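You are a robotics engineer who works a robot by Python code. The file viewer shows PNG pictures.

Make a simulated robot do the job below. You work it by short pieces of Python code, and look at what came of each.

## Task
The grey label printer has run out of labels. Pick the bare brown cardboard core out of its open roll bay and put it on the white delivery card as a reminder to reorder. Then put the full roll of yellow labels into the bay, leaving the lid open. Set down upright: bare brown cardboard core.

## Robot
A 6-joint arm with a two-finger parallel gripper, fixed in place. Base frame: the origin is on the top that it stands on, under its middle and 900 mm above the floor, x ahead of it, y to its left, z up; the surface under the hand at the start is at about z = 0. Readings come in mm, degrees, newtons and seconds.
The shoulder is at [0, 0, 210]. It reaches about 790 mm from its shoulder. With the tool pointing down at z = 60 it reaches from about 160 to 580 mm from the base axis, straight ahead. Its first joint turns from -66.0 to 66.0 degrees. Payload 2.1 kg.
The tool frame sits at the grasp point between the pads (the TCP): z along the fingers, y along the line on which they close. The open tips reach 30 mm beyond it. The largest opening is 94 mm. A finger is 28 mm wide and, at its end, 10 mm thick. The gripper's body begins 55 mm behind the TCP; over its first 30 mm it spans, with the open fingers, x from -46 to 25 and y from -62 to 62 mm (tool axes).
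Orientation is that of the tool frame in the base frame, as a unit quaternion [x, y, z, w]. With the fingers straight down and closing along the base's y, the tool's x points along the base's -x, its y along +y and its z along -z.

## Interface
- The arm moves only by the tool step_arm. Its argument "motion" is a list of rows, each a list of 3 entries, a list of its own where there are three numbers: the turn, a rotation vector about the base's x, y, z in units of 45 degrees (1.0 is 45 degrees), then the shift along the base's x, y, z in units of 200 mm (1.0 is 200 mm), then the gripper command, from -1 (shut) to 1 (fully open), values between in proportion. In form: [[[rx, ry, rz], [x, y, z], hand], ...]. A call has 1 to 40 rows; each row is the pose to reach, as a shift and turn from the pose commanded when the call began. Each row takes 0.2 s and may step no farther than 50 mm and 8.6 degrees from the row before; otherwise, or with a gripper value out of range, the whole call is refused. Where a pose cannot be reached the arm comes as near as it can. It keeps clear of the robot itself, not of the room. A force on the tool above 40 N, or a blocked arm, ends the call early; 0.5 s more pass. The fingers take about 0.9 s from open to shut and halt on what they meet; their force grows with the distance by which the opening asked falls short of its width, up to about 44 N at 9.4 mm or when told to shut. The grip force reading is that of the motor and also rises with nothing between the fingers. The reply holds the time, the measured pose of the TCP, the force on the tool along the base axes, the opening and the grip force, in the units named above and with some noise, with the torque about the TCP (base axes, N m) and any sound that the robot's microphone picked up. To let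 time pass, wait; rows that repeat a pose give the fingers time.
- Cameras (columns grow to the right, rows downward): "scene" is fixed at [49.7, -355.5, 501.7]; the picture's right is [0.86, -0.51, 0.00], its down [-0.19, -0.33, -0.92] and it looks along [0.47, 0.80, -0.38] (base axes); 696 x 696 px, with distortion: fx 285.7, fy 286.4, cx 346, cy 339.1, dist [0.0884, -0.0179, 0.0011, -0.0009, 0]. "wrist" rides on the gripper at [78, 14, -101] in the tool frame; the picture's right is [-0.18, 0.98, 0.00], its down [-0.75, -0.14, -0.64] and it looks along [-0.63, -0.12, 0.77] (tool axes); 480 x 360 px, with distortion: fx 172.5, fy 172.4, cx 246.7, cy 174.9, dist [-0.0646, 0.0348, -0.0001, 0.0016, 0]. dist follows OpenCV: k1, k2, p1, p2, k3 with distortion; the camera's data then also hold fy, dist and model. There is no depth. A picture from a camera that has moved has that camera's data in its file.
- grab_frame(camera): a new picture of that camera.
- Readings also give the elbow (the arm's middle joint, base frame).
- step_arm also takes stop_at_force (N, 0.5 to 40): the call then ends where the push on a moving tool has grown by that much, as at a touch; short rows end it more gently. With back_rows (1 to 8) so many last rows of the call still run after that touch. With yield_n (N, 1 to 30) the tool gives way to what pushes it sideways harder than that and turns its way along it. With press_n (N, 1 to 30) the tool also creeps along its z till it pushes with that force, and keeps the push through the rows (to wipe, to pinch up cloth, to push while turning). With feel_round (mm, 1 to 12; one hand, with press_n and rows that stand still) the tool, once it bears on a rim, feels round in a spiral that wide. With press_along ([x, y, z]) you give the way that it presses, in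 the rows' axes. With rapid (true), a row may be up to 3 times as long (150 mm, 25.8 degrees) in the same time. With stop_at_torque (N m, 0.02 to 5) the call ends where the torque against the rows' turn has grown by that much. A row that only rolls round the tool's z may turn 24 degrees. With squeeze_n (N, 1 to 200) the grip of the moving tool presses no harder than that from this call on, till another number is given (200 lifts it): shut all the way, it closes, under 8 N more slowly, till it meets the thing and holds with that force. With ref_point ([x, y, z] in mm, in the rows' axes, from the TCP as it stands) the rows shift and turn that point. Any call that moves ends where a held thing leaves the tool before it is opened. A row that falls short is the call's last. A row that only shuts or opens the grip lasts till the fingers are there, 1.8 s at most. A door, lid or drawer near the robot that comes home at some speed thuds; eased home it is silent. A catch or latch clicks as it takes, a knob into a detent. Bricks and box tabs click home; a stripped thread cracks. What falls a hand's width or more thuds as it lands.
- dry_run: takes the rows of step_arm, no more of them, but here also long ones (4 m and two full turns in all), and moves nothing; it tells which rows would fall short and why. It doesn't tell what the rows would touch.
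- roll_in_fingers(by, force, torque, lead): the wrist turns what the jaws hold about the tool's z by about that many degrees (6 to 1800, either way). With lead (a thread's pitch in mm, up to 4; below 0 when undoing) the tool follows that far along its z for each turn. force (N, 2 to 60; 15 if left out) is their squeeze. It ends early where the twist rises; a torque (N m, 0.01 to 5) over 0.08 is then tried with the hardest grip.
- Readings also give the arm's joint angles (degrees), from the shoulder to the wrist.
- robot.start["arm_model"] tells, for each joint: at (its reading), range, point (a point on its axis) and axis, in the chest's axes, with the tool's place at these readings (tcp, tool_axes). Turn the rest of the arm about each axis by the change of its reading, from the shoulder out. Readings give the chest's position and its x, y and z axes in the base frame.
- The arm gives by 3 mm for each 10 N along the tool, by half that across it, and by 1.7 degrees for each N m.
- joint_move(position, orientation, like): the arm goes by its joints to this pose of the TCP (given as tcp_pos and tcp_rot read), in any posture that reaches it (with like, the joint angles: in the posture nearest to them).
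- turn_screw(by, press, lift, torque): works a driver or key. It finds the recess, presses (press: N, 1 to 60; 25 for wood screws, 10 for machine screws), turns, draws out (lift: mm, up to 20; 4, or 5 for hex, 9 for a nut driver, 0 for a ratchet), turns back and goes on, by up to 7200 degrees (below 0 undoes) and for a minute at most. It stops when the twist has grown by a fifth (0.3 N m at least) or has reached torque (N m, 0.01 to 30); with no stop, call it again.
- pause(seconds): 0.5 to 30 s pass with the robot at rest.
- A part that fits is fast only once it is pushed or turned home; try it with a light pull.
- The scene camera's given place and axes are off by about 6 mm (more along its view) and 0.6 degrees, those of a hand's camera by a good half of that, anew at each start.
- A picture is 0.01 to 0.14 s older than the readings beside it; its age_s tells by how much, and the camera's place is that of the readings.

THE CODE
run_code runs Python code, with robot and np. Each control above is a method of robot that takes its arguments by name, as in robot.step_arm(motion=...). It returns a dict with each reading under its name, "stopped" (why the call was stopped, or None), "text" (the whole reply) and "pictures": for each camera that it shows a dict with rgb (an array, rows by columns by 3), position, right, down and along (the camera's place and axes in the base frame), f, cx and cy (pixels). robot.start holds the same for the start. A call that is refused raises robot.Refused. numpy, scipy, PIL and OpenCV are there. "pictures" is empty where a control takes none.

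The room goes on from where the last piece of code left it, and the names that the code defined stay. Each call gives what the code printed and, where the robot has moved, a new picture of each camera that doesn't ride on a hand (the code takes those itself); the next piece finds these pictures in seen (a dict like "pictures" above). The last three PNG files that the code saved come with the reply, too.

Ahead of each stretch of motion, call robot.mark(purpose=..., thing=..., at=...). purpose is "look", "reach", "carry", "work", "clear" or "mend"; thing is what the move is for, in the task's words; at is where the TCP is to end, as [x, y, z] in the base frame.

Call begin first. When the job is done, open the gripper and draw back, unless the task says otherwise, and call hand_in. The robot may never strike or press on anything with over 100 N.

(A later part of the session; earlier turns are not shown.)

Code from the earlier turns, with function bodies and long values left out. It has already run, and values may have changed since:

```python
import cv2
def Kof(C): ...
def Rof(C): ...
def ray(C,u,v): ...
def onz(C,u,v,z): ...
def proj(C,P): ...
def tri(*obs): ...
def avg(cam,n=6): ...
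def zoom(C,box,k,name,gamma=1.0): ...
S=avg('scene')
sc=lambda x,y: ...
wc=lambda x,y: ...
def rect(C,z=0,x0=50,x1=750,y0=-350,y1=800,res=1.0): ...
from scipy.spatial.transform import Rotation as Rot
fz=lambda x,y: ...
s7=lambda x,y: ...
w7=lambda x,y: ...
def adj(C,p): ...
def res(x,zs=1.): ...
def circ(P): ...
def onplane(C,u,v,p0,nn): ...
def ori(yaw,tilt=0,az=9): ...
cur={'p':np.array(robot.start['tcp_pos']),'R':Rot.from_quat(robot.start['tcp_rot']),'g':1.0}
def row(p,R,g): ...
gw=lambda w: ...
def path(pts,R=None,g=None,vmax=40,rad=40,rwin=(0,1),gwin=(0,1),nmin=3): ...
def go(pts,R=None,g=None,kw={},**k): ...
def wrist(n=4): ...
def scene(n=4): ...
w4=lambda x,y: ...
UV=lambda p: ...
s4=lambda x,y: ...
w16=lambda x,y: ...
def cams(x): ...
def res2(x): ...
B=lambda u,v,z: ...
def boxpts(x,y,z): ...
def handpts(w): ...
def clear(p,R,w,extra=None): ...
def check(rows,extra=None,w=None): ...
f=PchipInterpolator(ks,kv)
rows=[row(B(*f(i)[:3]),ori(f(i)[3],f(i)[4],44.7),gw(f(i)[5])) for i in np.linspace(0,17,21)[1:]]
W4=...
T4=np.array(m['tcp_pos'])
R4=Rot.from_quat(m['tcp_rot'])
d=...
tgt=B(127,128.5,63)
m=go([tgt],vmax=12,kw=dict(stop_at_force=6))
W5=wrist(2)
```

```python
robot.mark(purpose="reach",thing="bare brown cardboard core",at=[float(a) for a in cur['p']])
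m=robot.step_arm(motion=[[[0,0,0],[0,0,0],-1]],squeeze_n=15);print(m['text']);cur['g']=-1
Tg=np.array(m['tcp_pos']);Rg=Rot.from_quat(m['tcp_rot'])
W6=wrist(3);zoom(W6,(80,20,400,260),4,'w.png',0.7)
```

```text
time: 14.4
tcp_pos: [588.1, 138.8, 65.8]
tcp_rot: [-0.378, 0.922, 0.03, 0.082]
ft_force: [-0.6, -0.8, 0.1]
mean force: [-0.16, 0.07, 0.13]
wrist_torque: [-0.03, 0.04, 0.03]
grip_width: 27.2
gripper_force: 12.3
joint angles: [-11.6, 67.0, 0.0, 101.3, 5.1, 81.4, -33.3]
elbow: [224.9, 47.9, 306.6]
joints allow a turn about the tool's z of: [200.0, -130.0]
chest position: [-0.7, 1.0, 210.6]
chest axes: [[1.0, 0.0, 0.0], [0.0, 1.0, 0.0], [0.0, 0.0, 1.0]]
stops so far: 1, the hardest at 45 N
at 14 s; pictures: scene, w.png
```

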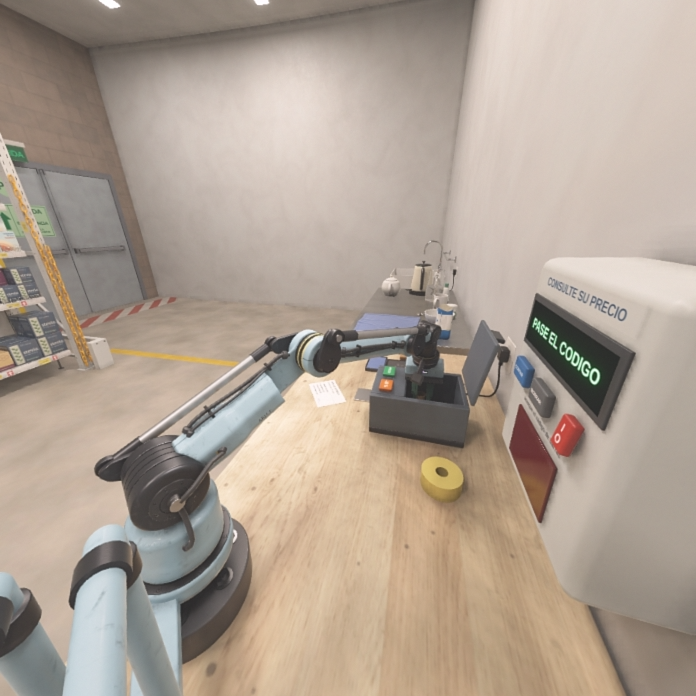

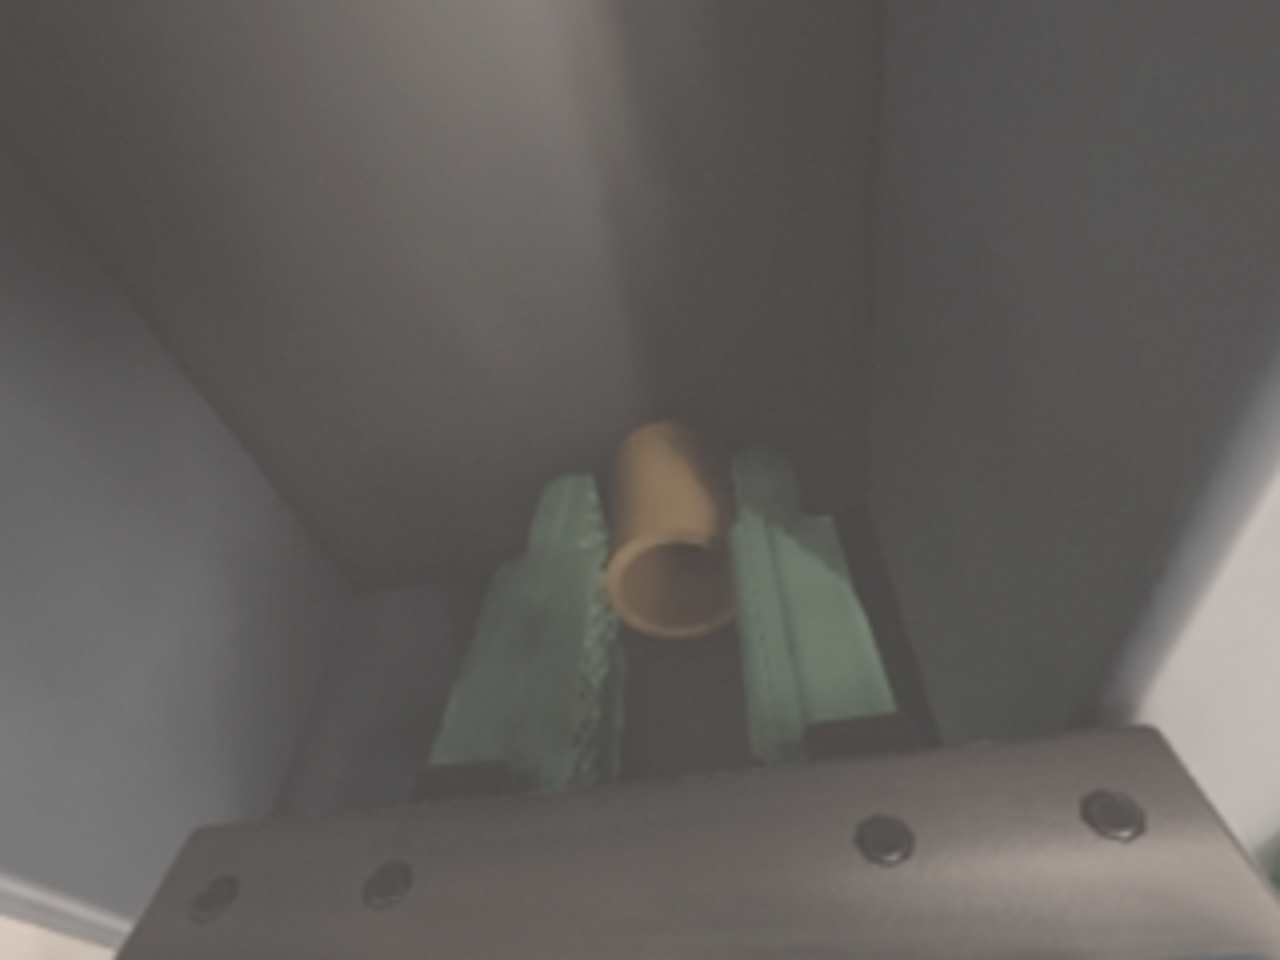

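```python
Sx=scene(2);print(np.abs(Sx['rgb'][378:410,305:350].astype(int)-S['rgb'][378:410,305:350]).mean())
core=boxpts((-16,18),(-16,16),(15,53))
pts=[B(132,100,205),(440,270,205),(396,361.5,140),(396,361.5,72)]
rows,_=path(pts,vmax=38,rad=[45,60,35]);cl=check(rows,core,28);print(cl)
robot.mark(purpose="carry",thing="bare brown cardboard core",at=[396,361.5,51])
m=go(pts,vmax=38,rad=[45,60,35])
if m:
    W7=wrist(3);S7=scene(3);zoom(W7,(80,20,400,260),4,'w.png',1.2);zoom(S7,(285,335,375,420),10,'s.png')
```

```text
0.6712962962962963
[('floor', 0.0), ('far', 1.8), ('far', 4.4), ('far', 7.9), ('far', 12.2), ('far', 17.4), ('front', 30.5), ('front', 36.1), ('btn', 24.6), ('btn', 24.7), ('btn', 29.9), ('front', 48.2), ('front', 72.7), ('front', 95.3), ('front', 116.1), ('front', 131.3), ('front', 129.7), ('front', 123.5), ('front', 120.2), ('front', 119.0), ('front', 118.7)]
21 time: 18.9
tcp_pos: [395.8, 362.7, 71.3]
tcp_rot: [-0.378, 0.922, 0.03, 0.082]
ft_force: [-0.8, -0.2, 0.1]
wrist_torque: [0.0, 0.02, -0.03]
grip_width: 27.1
gripper_force: 11.8
joint angles: [-42.5, 46.6, 0.0, 117.7, -0.1, 80.0, -2.0]
elbow: [134.9, 122.1, 381.5]
joints allow a turn about the tool's z of: [170.0, -170.0]
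chest position: [-0.7, 1.0, 210.6]
chest axes: [[1.0, 0.0, 0.0], [0.0, 1.0, 0.0], [0.0, 0.0, 1.0]]
stops so far: 1, the hardest at 45 N
at 19 s; pictures: scene, w.png, s.png
```

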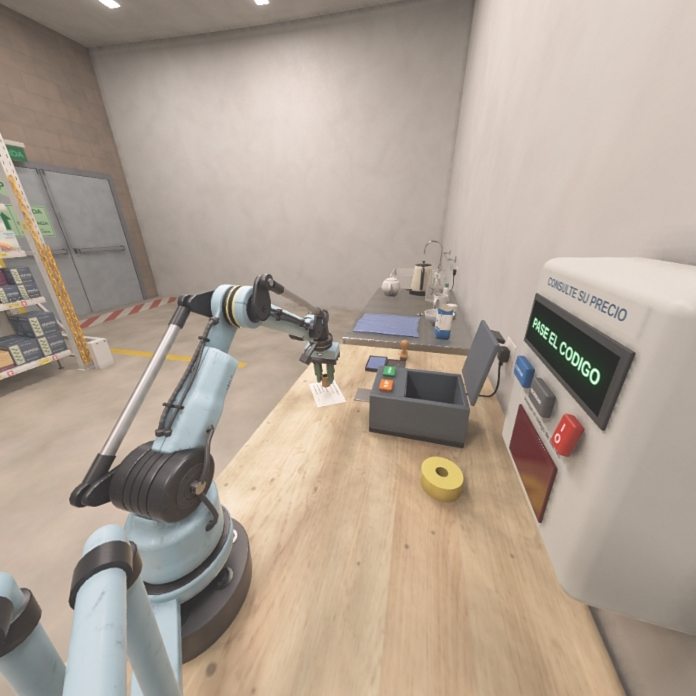

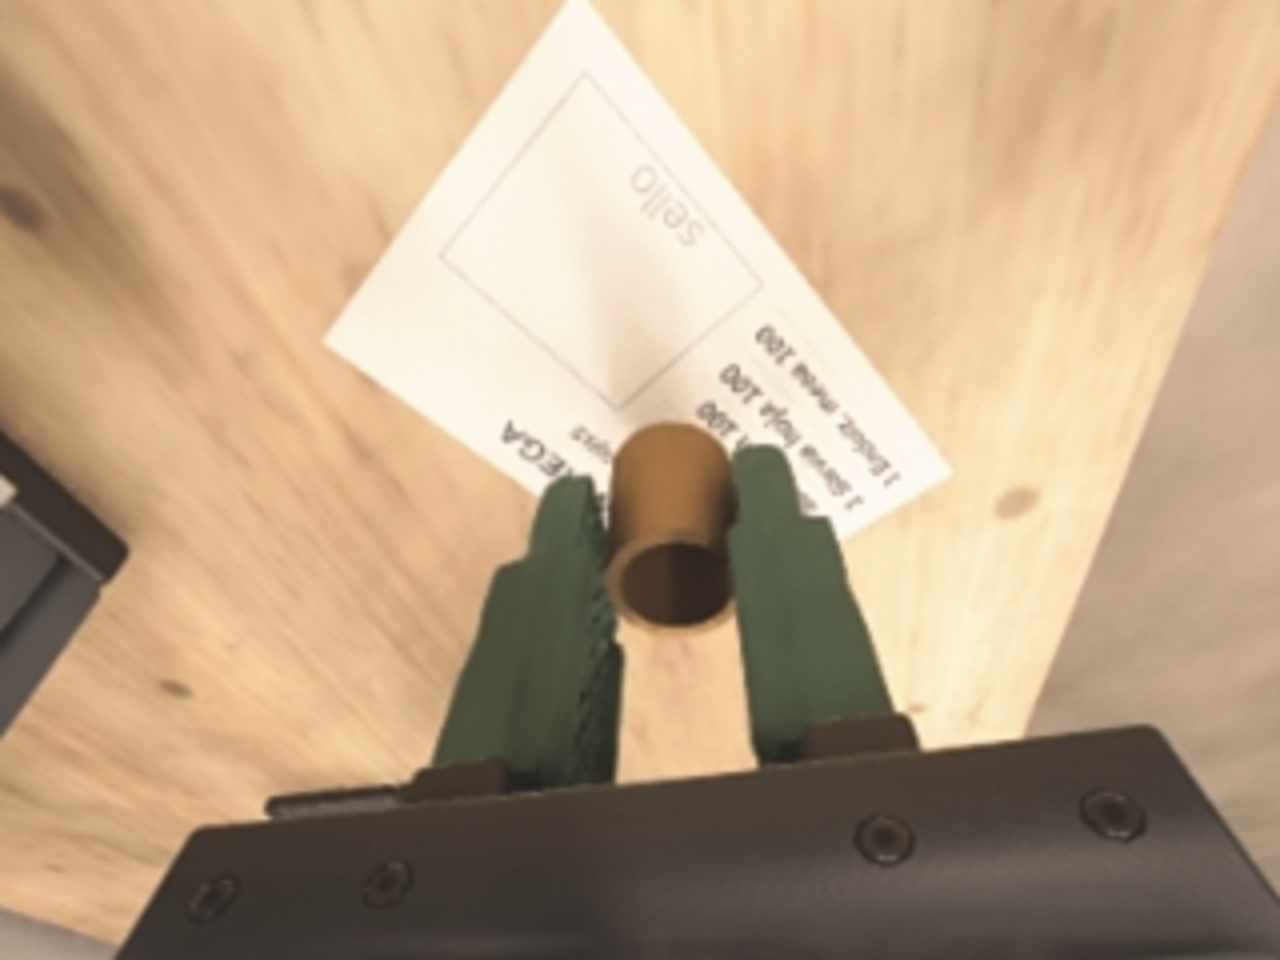

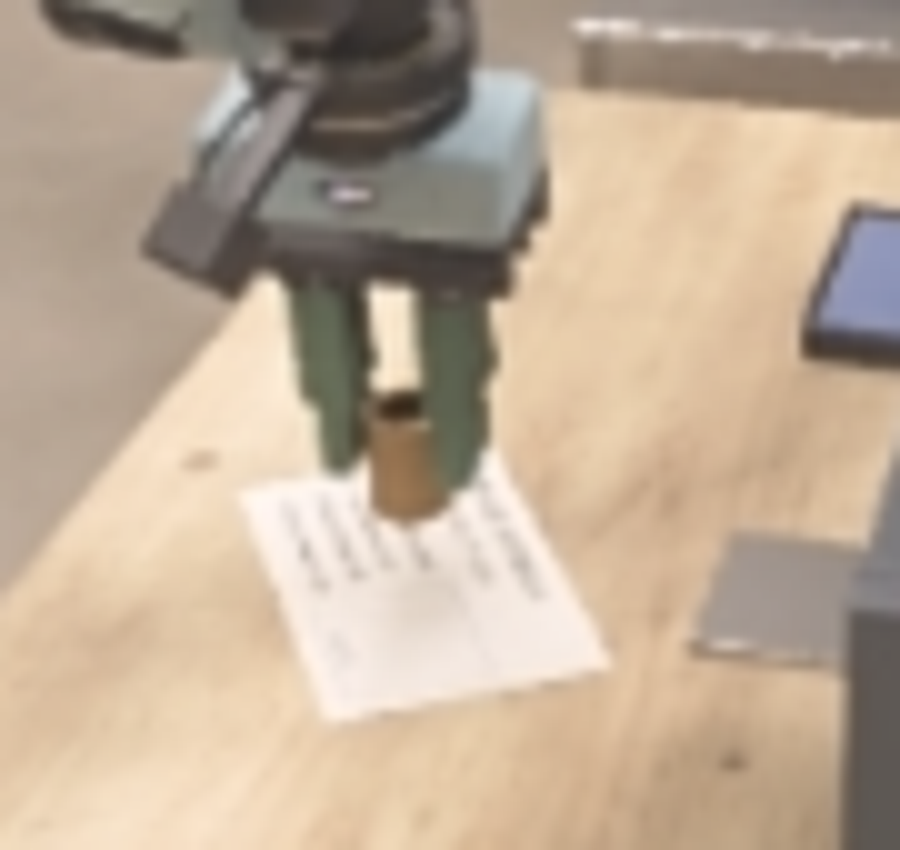

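```python
print([onz(W7,*w4(*p),0).round(1) for p in [(323,344),(954,472)]])
robot.mark(purpose="carry",thing="bare brown cardboard core",at=[396,361.5,50])
rows=[row((396,361.5,z),cur['R'],-1) for z in (67,62,58,55,53,51.5,50,48.5,47,45.5,44)]
m=robot.step_arm(motion=rows,stop_at_force=2.5);print(m['text'])
cur['p']=np.array([396,361.5,m['tcp_pos'][2] if m['stopped'] else 44])
W8=wrist(3);S8=scene(3);zoom(W8,(80,20,400,260),4,'w.png',1.2);zoom(S8,(285,335,375,420),10,'s.png')
```

```text
[array([433.2, 284.5,   0. ]), array([374.8, 442.9,   0. ])]
time: 21.8
tcp_pos: [395.7, 362.1, 46.4]
tcp_rot: [-0.378, 0.922, 0.03, 0.082]
ft_force: [0.5, -0.1, 0.5]
wrist_torque: [0.01, 0.0, 0.0]
grip_width: 27.1
gripper_force: 12.0
joint angles: [-42.5, 49.7, 0.0, 122.0, 0.0, 80.0, -2.0]
elbow: [142.9, 129.1, 371.2]
joints allow a turn about the tool's z of: [170.0, -170.0]
chest position: [-0.7, 1.0, 210.6]
chest axes: [[1.0, 0.0, 0.0], [0.0, 1.0, 0.0], [0.0, 0.0, 1.0]]
stops so far: 1, the hardest at 45 N
stopped in row 11: the force on the tool changed by as much as was asked; the commanded pose now lies on the row's line, as far along as the tool got
at 22 s; pictures: scene, w.png, s.png
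```

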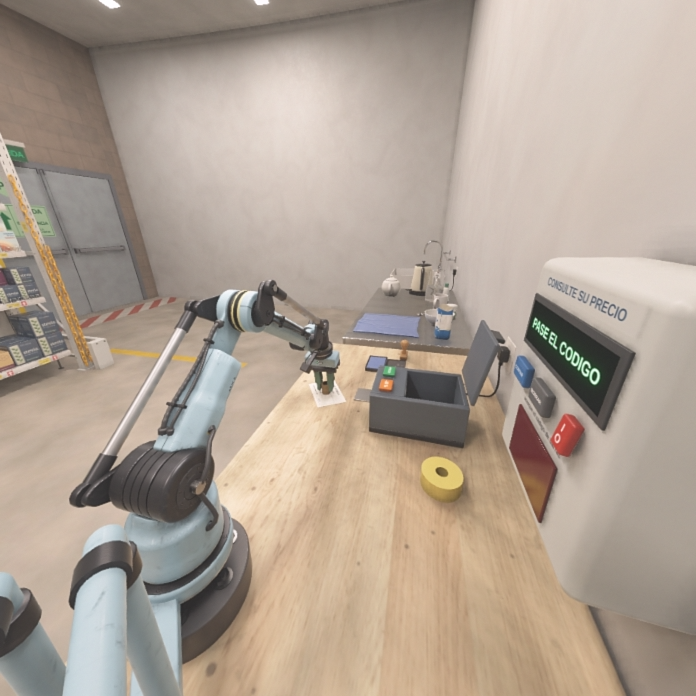

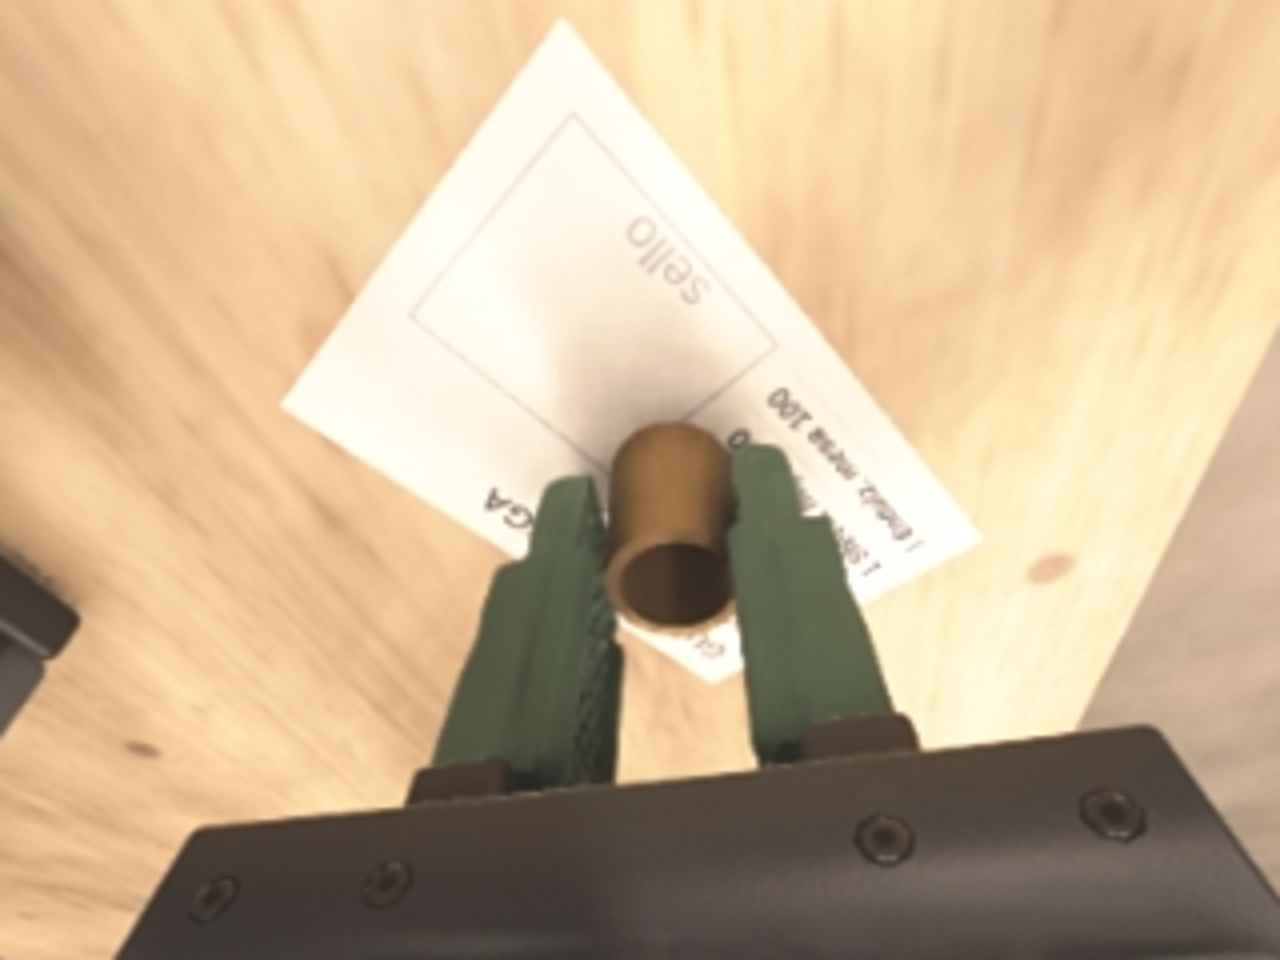

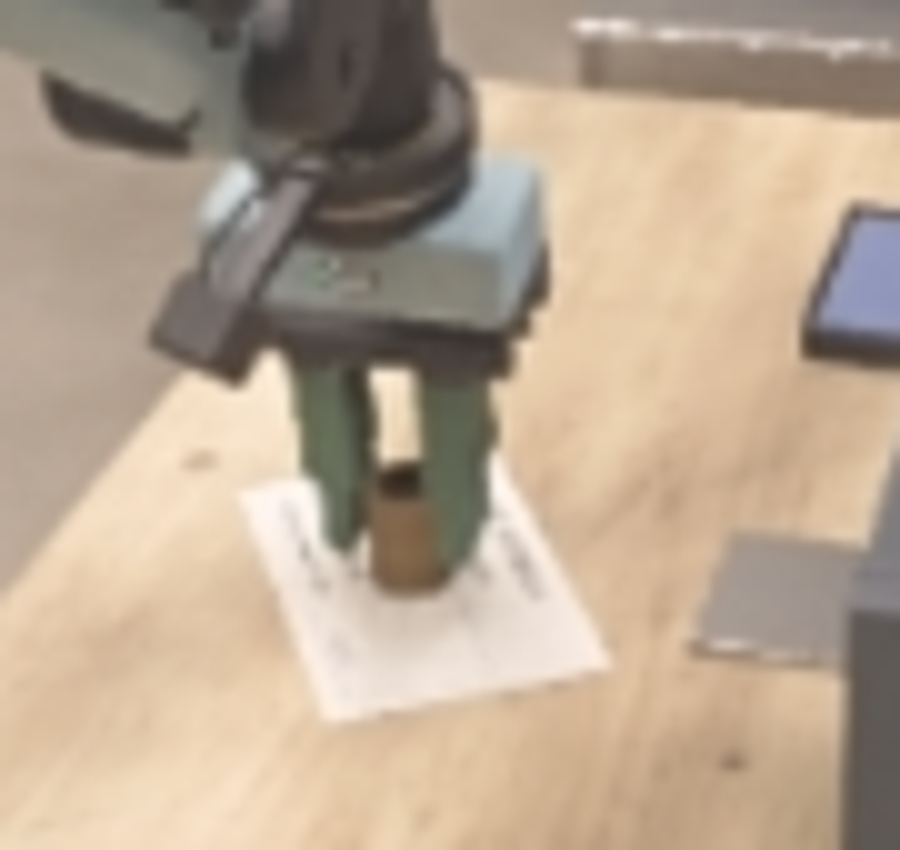

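```python
robot.mark(purpose="clear",thing="bare brown cardboard core",at=[396,361.5,46.4])
m=robot.step_arm(motion=[[[0,0,0],[0,0,0],gw(58)]]);print(m['grip_width'],m['stopped']);cur['g']=gw(58)
W9=wrist(2);zoom(W9,(80,20,400,260),3,'w2.png',1.2)
pts=[(394,359,160),(385,150,205),(438,-62,190),(445.5,-65,105)];k=dict(vmax=46,rad=[45,90,40],rwin=(.1,.87),gwin=(.1,.6))
rows,_=path(pts,ori(-45.3),1,**k);cl=check(rows);print(cl)
if min(c[1] for c in cl)>15 and m['grip_width']>50:
    robot.mark(purpose="reach",thing="full roll of yellow labels",at=[445.5,-65,42])
    m=go(pts,ori(-45.3),1,**k)
    W10=wrist(3);S10=scene(3);zoom(W10,(80,20,400,260),4,'w.png',1.0);zoom(S10,(290,290,560,530),4,'s.png')
```

```text
58.0 None
[('front', 118.1), ('front', 118.1), ('front', 118.4), ('front', 120.8), ('front', 121.3), ('front', 119.9), ('front', 109.1), ('front', 89.6), ('front', 69.5), ('front', 54.9), ('btn', 45.9), ('btn', 54.0), ('btn', 55.7), ('btn', 47.3), ('btn', 49.3), ('near', 57.4), ('near', 63.3), ('unit', 46.6), ('unit', 32.0), ('unit', 28.2), ('unit', 26.7), ('unit', 25.6), ('unit', 24.9), ('unit', 24.7)]
24 time: 27.6
tcp_pos: [446.3, -65.3, 105.5]
tcp_rot: [0.385, 0.923, 0.0, -0.001]
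ft_force: [0.3, 0.2, 0.6]
wrist_torque: [-0.02, 0.0, -0.01]
grip_width: 91.7
gripper_force: 0.0
joint angles: [8.2, 32.3, 0.0, 118.8, 0.0, 90.2, 37.0]
elbow: [127.5, -16.0, 423.0]
joints allow a turn about the tool's z of: [130.0, -210.0]
chest position: [-0.7, 1.0, 210.6]
chest axes: [[1.0, 0.0, 0.0], [0.0, 1.0, 0.0], [0.0, 0.0, 1.0]]
stops so far: 1, the hardest at 45 N
at 28 s; pictures: scene, w2.png, w.png, s.png
```

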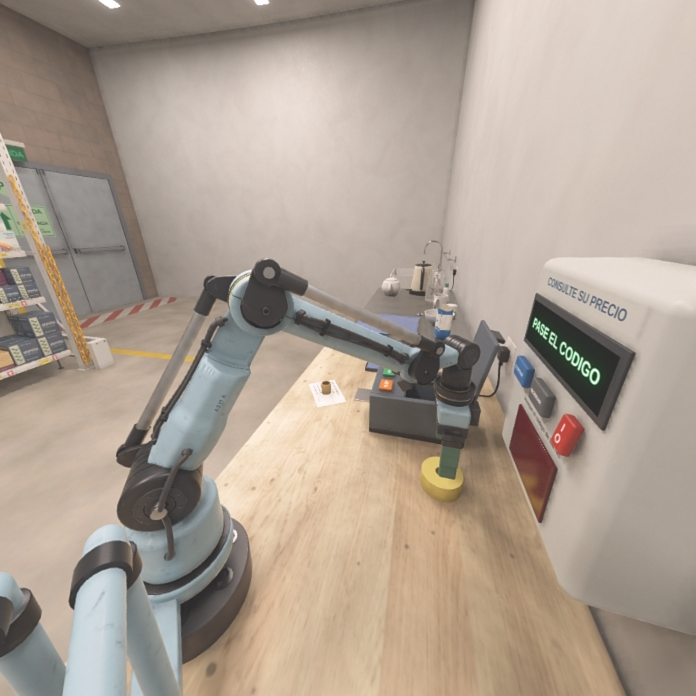

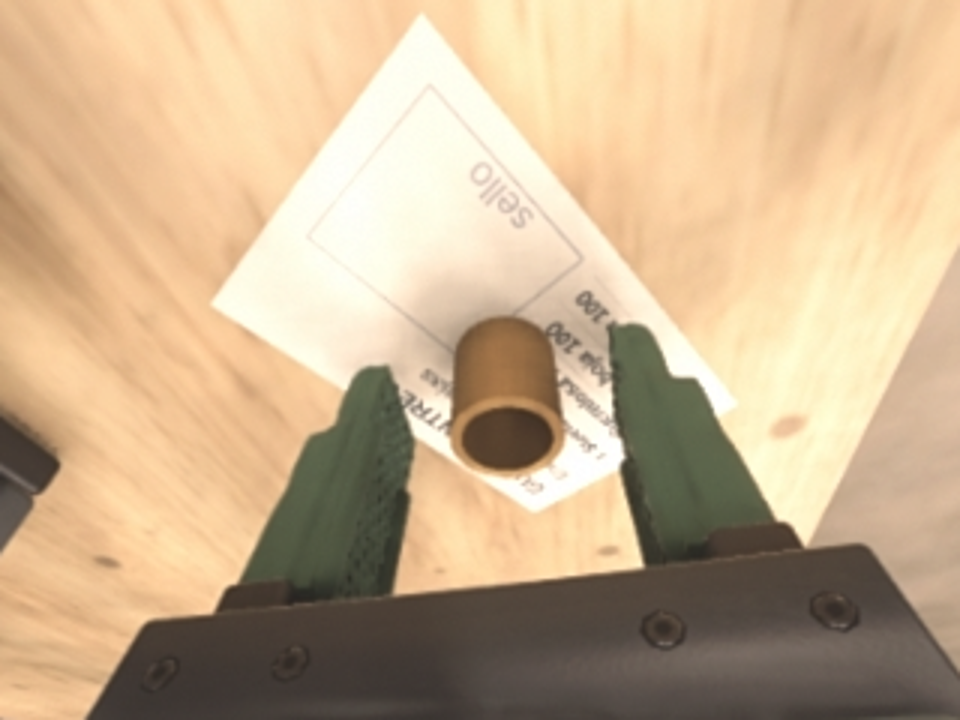

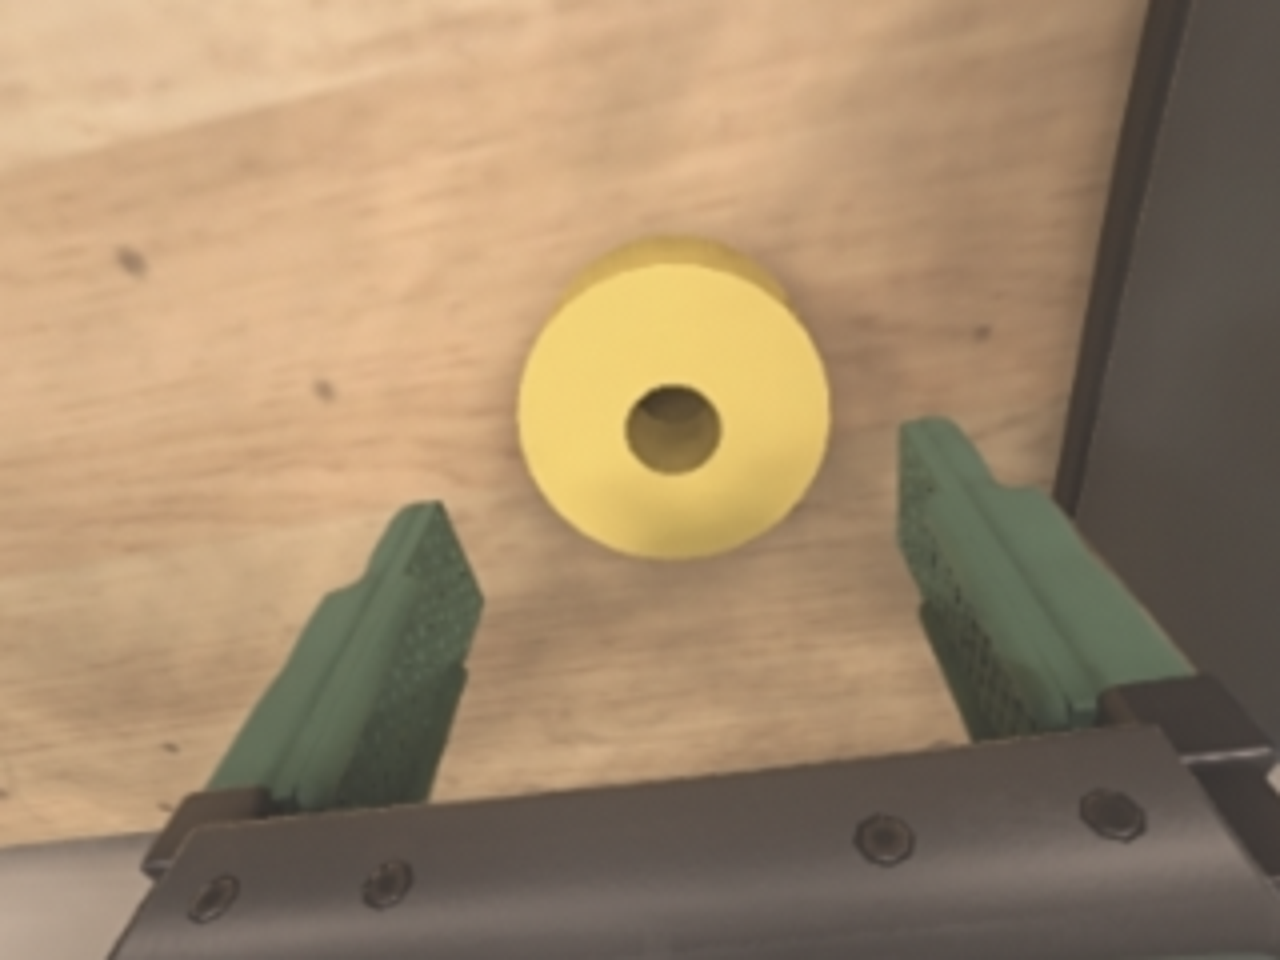

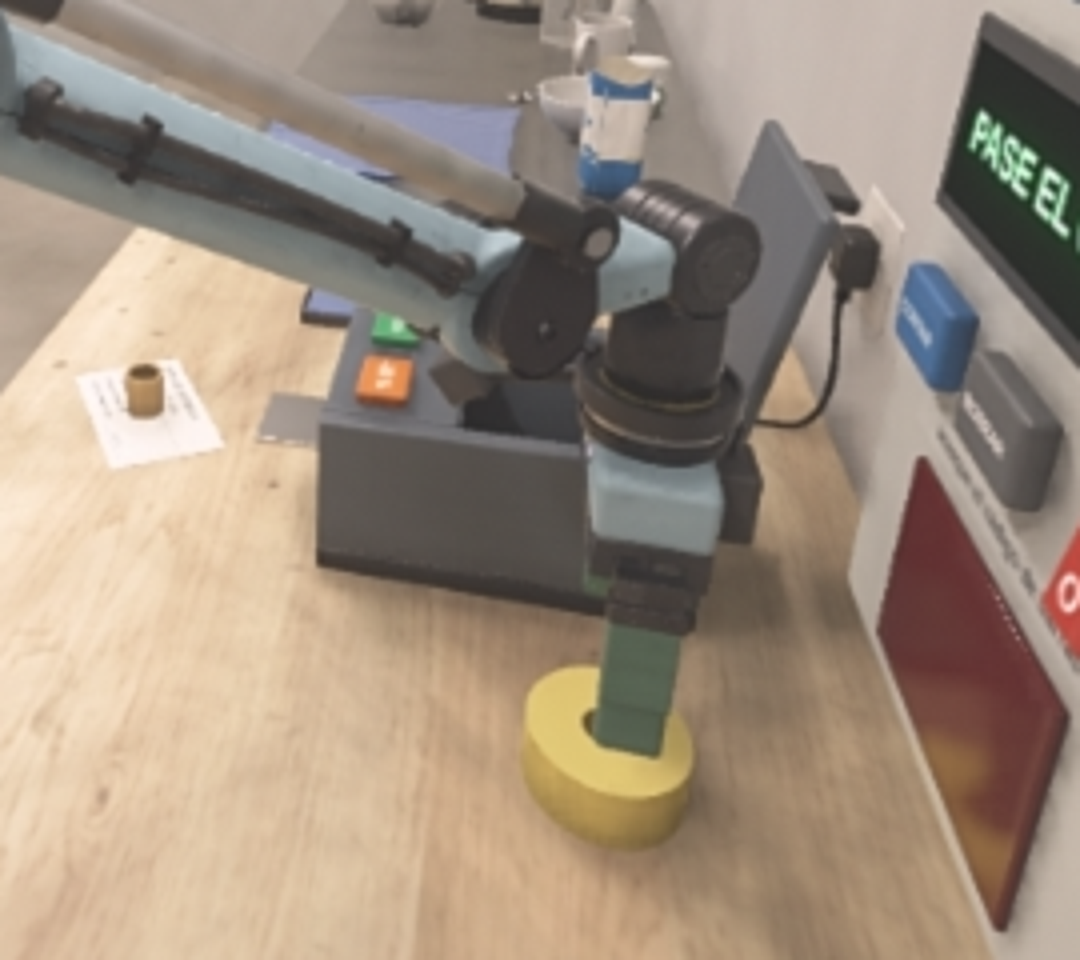

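```python
T10=np.array(m['tcp_pos']);R10=Rot.from_quat(m['tcp_rot']);W10=wrist(3)
def ymask(C):
    h=cv2.cvtColor(C['rgb'],cv2.COLOR_RGB2HSV);return (h[...,0]>20)&(h[...,0]<32)&(h[...,1]>100)
print(np.argwhere(ymask(W10)).mean(0)[::-1], w4(674,400))
for z in (31,34,37):
    c,d=circ([onz(W10,*w4(*p),z) for p in [(518,410),(560,308),(675,263),(788,308),(830,410),(785,517),(672,561),(562,517)]]);print(z,c,d,UV(np.r_[c,0]))
for p in [(438,501),(899,425)]:
    q=onz(W10,*w4(*p),T10[2]-30);print(UV(q),R10.inv().apply(q-T10))
print(UV(T10),UV(cur['p']),UV(onz(W10,*w4(1090,270),0)))
```

```text
[247.69522644 121.00954712] (248.125, 119.625)
31 [447.5 -65.6] 83.3 (174.2, -117.4)
34 [446.7 -64.5] 81.9 (172.8, -117.2)
37 [445.9 -63.4] 80.4 (171.5, -117.0)
(160.6, -166.2) [ 12.46960943 -48.16638135  30.06015781]
(160.4, -70.0) [12.60486087 48.09619903 29.9862966 ]
(173.1, -118.0) (172.3, -118.4) (160.6, 0.9)
at 28 s; pictures: none, as the robot has not moved
```

```python
tgt=(446,-64.6,42)
robot.mark(purpose="reach",thing="full roll of yellow labels",at=list(tgt))
m=go([tgt],vmax=25,kw=dict(stop_at_force=6))
W11=wrist(1);c=np.argwhere(ymask(W11)).mean(0)[::-1];e=proj(W11,[446,-64.5,24])[0];print(c,e)
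if not m['stopped'] and np.linalg.norm(c-e)<12:
    m=robot.step_arm(motion=[[[0,0,0],[0,0,0],-1]],squeeze_n=25);print(m['text']);cur['g']=-1
W11=wrist(3);zoom(W11,(80,20,400,260),4,'w.png',1.0)
```

```text
4 time: 30.6
tcp_pos: [447.3, -64.0, 40.2]
tcp_rot: [0.385, 0.923, 0.0, -0.001]
ft_force: [0.9, 0.7, -0.3]
wrist_torque: [0.02, 0.01, -0.01]
grip_width: 91.7
gripper_force: 0.0
joint angles: [8.1, 40.6, 0.0, 130.6, 0.0, 90.1, 37.1]
elbow: [161.3, -22.5, 398.8]
joints allow a turn about the tool's z of: [130.0, -210.0]
chest position: [-0.7, 1.0, 210.6]
chest axes: [[1.0, 0.0, 0.0], [0.0, 1.0, 0.0], [0.0, 0.0, 1.0]]
stops so far: 1, the hardest at 45 N
[245.93656067 151.12608764] [246.53304887 157.1147587 ]
time: 32.1
tcp_pos: [447.6, -64.1, 40.0]
tcp_rot: [0.385, 0.923, 0.0, -0.001]
ft_force: [-0.5, 0.2, 0.3]
mean force: [-0.01, -0.18, -0.06]
wrist_torque: [0.03, 0.01, -0.03]
grip_width: 78.9
gripper_force: 25.7
joint angles: [8.1, 40.7, 0.0, 130.6, 0.0, 90.2, 37.1]
elbow: [161.3, -22.5, 398.8]
joints allow a turn about the tool's z of: [130.0, -210.0]
chest position: [-0.7, 1.0, 210.6]
chest axes: [[1.0, 0.0, 0.0], [0.0, 1.0, 0.0], [0.0, 0.0, 1.0]]
stops so far: 1, the hardest at 45 N
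at 32 s; pictures: scene, w.png
```

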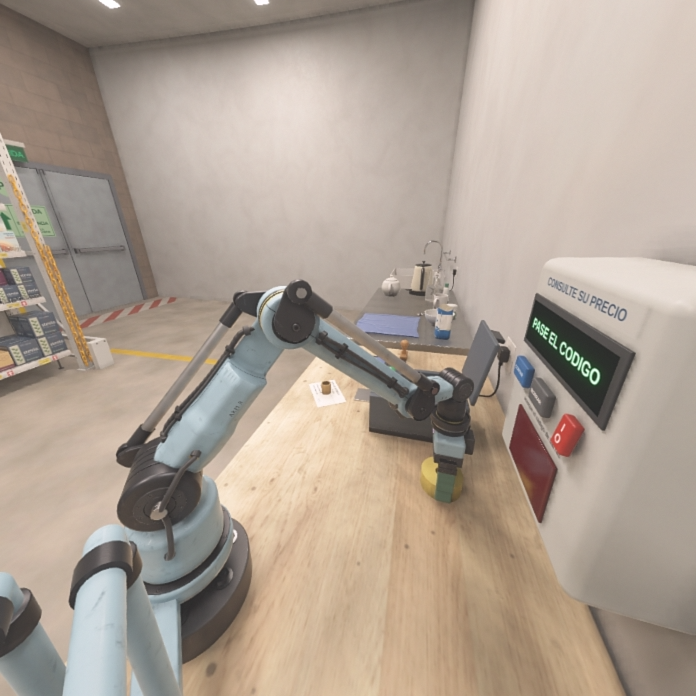

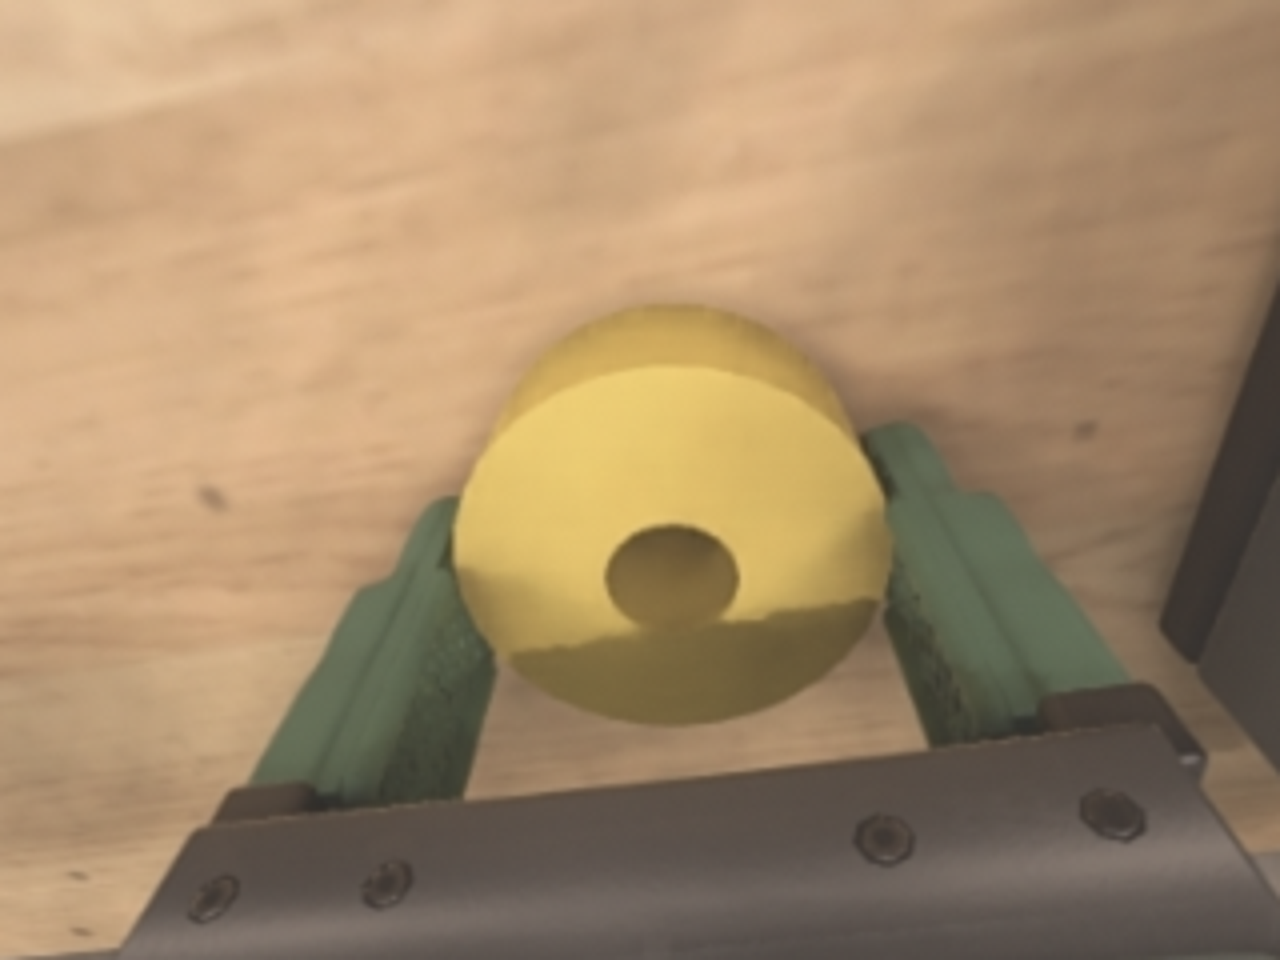

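```python
rollp=np.array([[41*np.cos(a),41*np.sin(a),z] for a in np.linspace(0,2*np.pi,24,endpoint=False) for z in (6,40)])
pts=[B(163,-108,186),B(150,35,183),B(149,82,160)];k=dict(vmax=34,rad=[55,25])
rows,_=path(pts,**k);cl=check(rows,rollp,80);print(cl)
if min(c[1] for c in cl)>12:
    robot.mark(purpose="carry",thing="full roll of yellow labels",at=[float(a) for a in B(152,82,60)])
    m=go(pts,**k)
    W12=wrist(3);S12=scene(3);zoom(W12,(80,20,400,260),4,'w.png',.8);zoom(S12,(290,260,560,500),4,'s.png')
```

```text
[('unit', 24.9), ('unit', 25.7), ('unit', 26.9), ('unit', 28.7), ('unit', 30.8), ('unit', 34.3), ('unit', 47.4), ('lid', 34.2), ('lid', 24.7), ('lid', 27.5), ('near', 27.6), ('near', 20.4), ('near', 20.3), ('front', 23.6), ('front', 23.1)]
NOT MOVED would fall short: row 15 (row 15: the arm is stretched; short by 4.0 mm and 0.0 degrees; no clear posture reaches the last pose from here; it does with the tool turned by [0.0, -15.0, 0.0] degrees about the base axes)
at 32 s; pictures: scene, w.png, s.png
```

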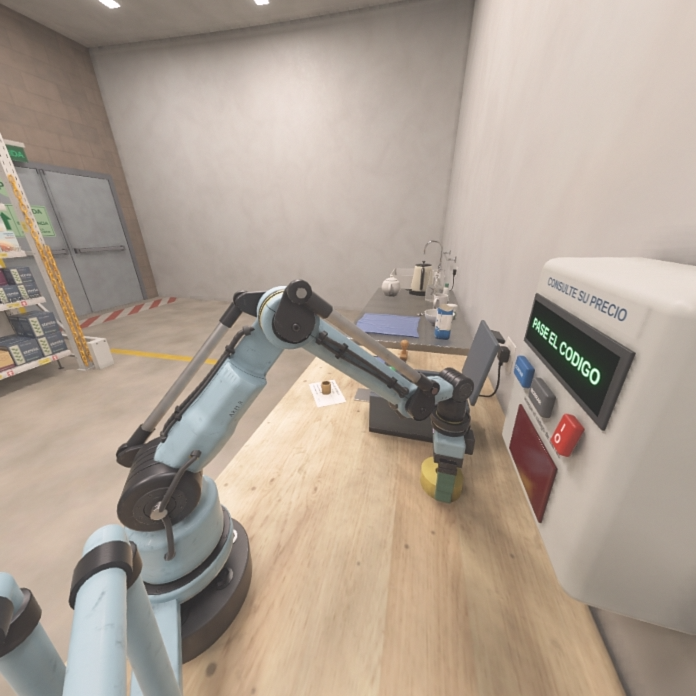

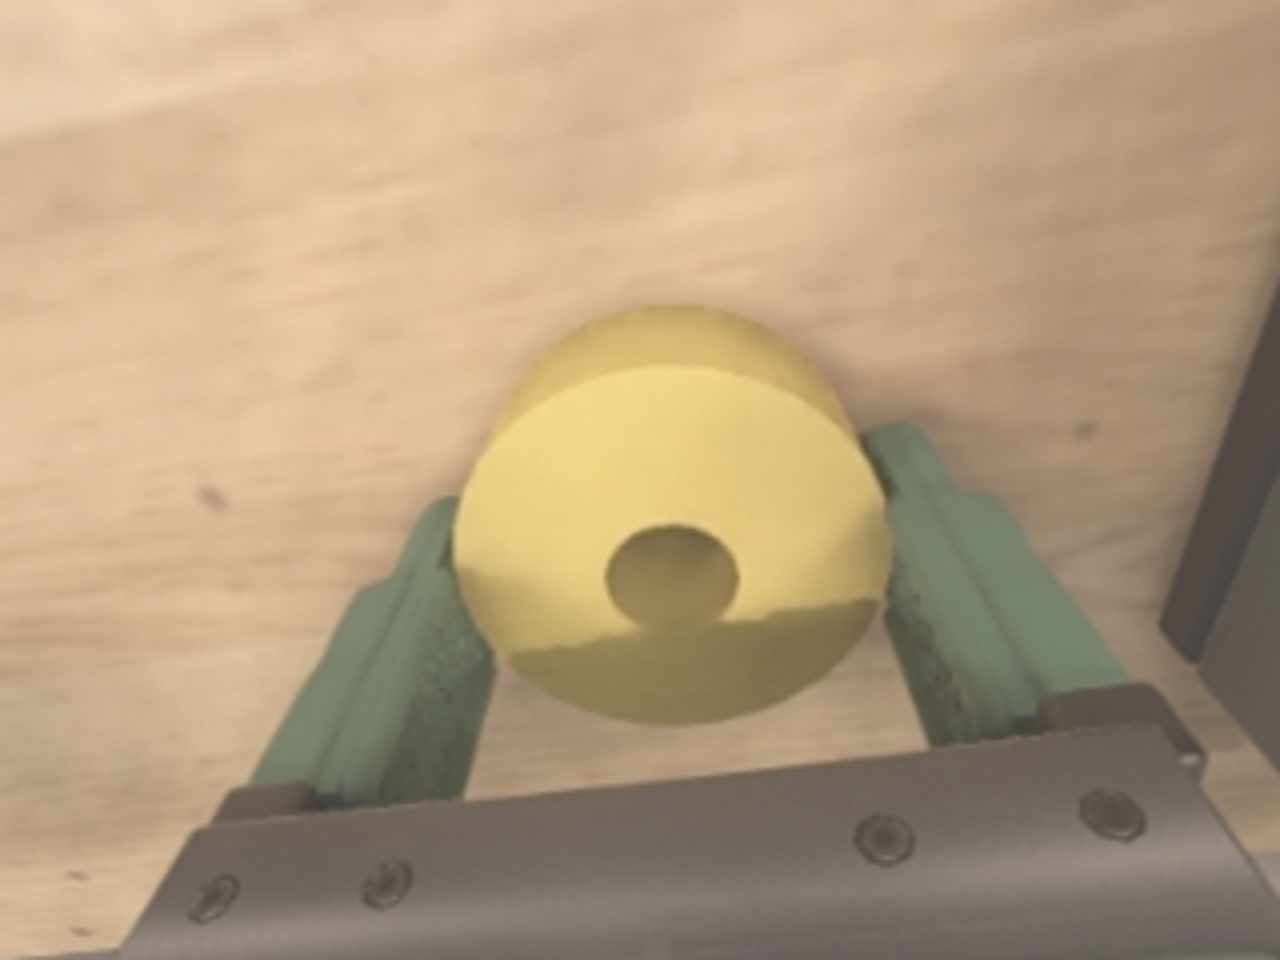

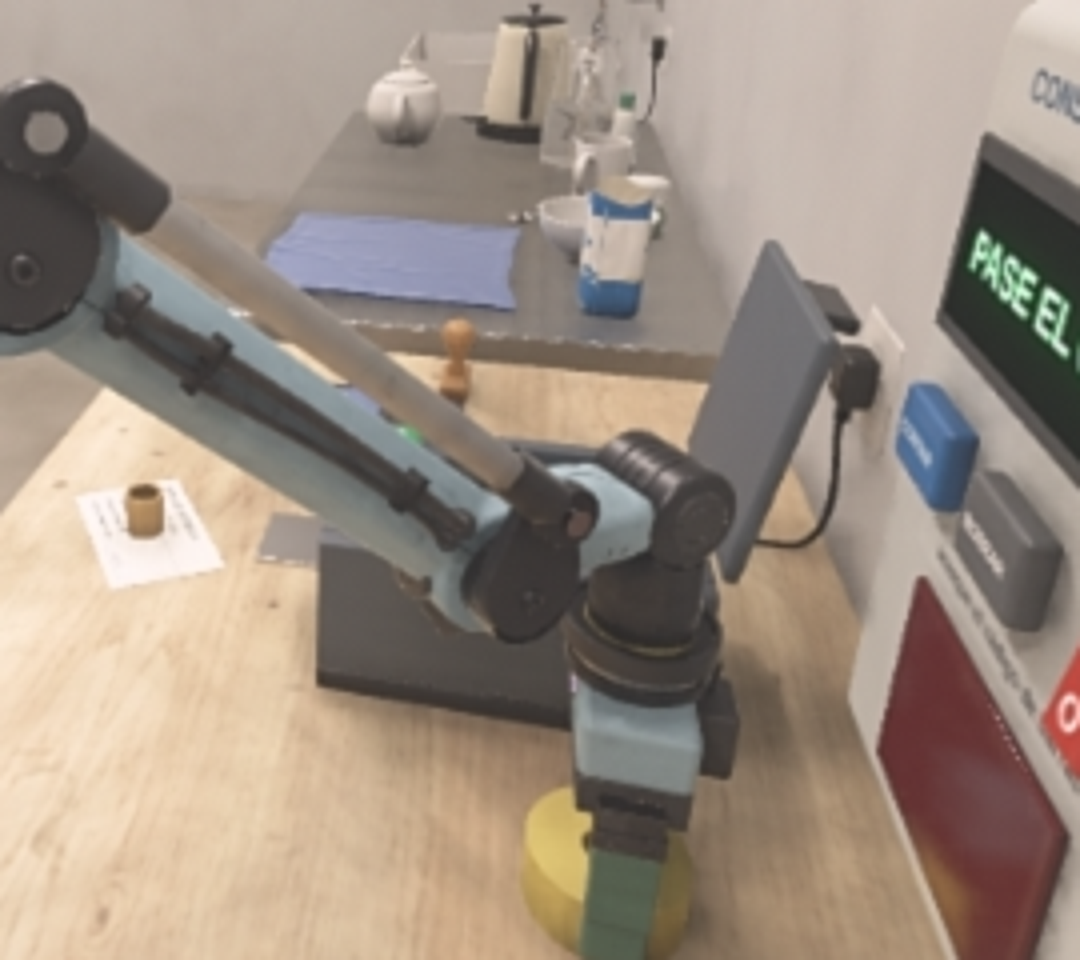

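```python
pts=[B(160,-108,186),B(143,35,183),B(141,80,157)];k=dict(vmax=34,rad=[55,25])
rows,_=path(pts,**k);cl=check(rows,rollp,80);print(cl)
if min(c[1] for c in cl)>12:
    robot.mark(purpose="carry",thing="full roll of yellow labels",at=[float(a) for a in B(151,82,60)])
    m=go(pts,**k)
    if m:
        W12=wrist(3);S12=scene(3);zoom(W12,(80,20,400,260),4,'w.png',.8);zoom(S12,(290,260,560,500),4,'s.png');print(UV(np.array(m['tcp_pos'])))
```

```text
[('unit', 25.0), ('unit', 26.0), ('unit', 27.6), ('unit', 29.7), ('unit', 32.4), ('unit', 36.4), ('unit', 49.8), ('near', 34.7), ('lid', 30.0), ('near', 30.6), ('near', 27.4), ('near', 19.2), ('near', 17.8), ('front', 15.2), ('front', 14.5)]
15 time: 35.5
tcp_pos: [565.8, 98.3, 157.0]
tcp_rot: [0.385, 0.923, 0.0, -0.001]
ft_force: [0.5, -0.1, -0.6]
wrist_torque: [0.0, 0.02, 0.03]
grip_width: 78.9
gripper_force: 26.0
joint angles: [-9.8, 65.2, 0.0, 81.3, 0.0, 90.2, 55.0]
elbow: [222.5, 37.4, 317.9]
joints allow a turn about the tool's z of: [110.0, -220.0]
chest position: [-0.7, 1.0, 210.6]
chest axes: [[1.0, 0.0, 0.0], [0.0, 1.0, 0.0], [0.0, 0.0, 1.0]]
stops so far: 1, the hardest at 45 N
(140.8, 82.0)
at 36 s; pictures: scene, w.png, s.png
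```

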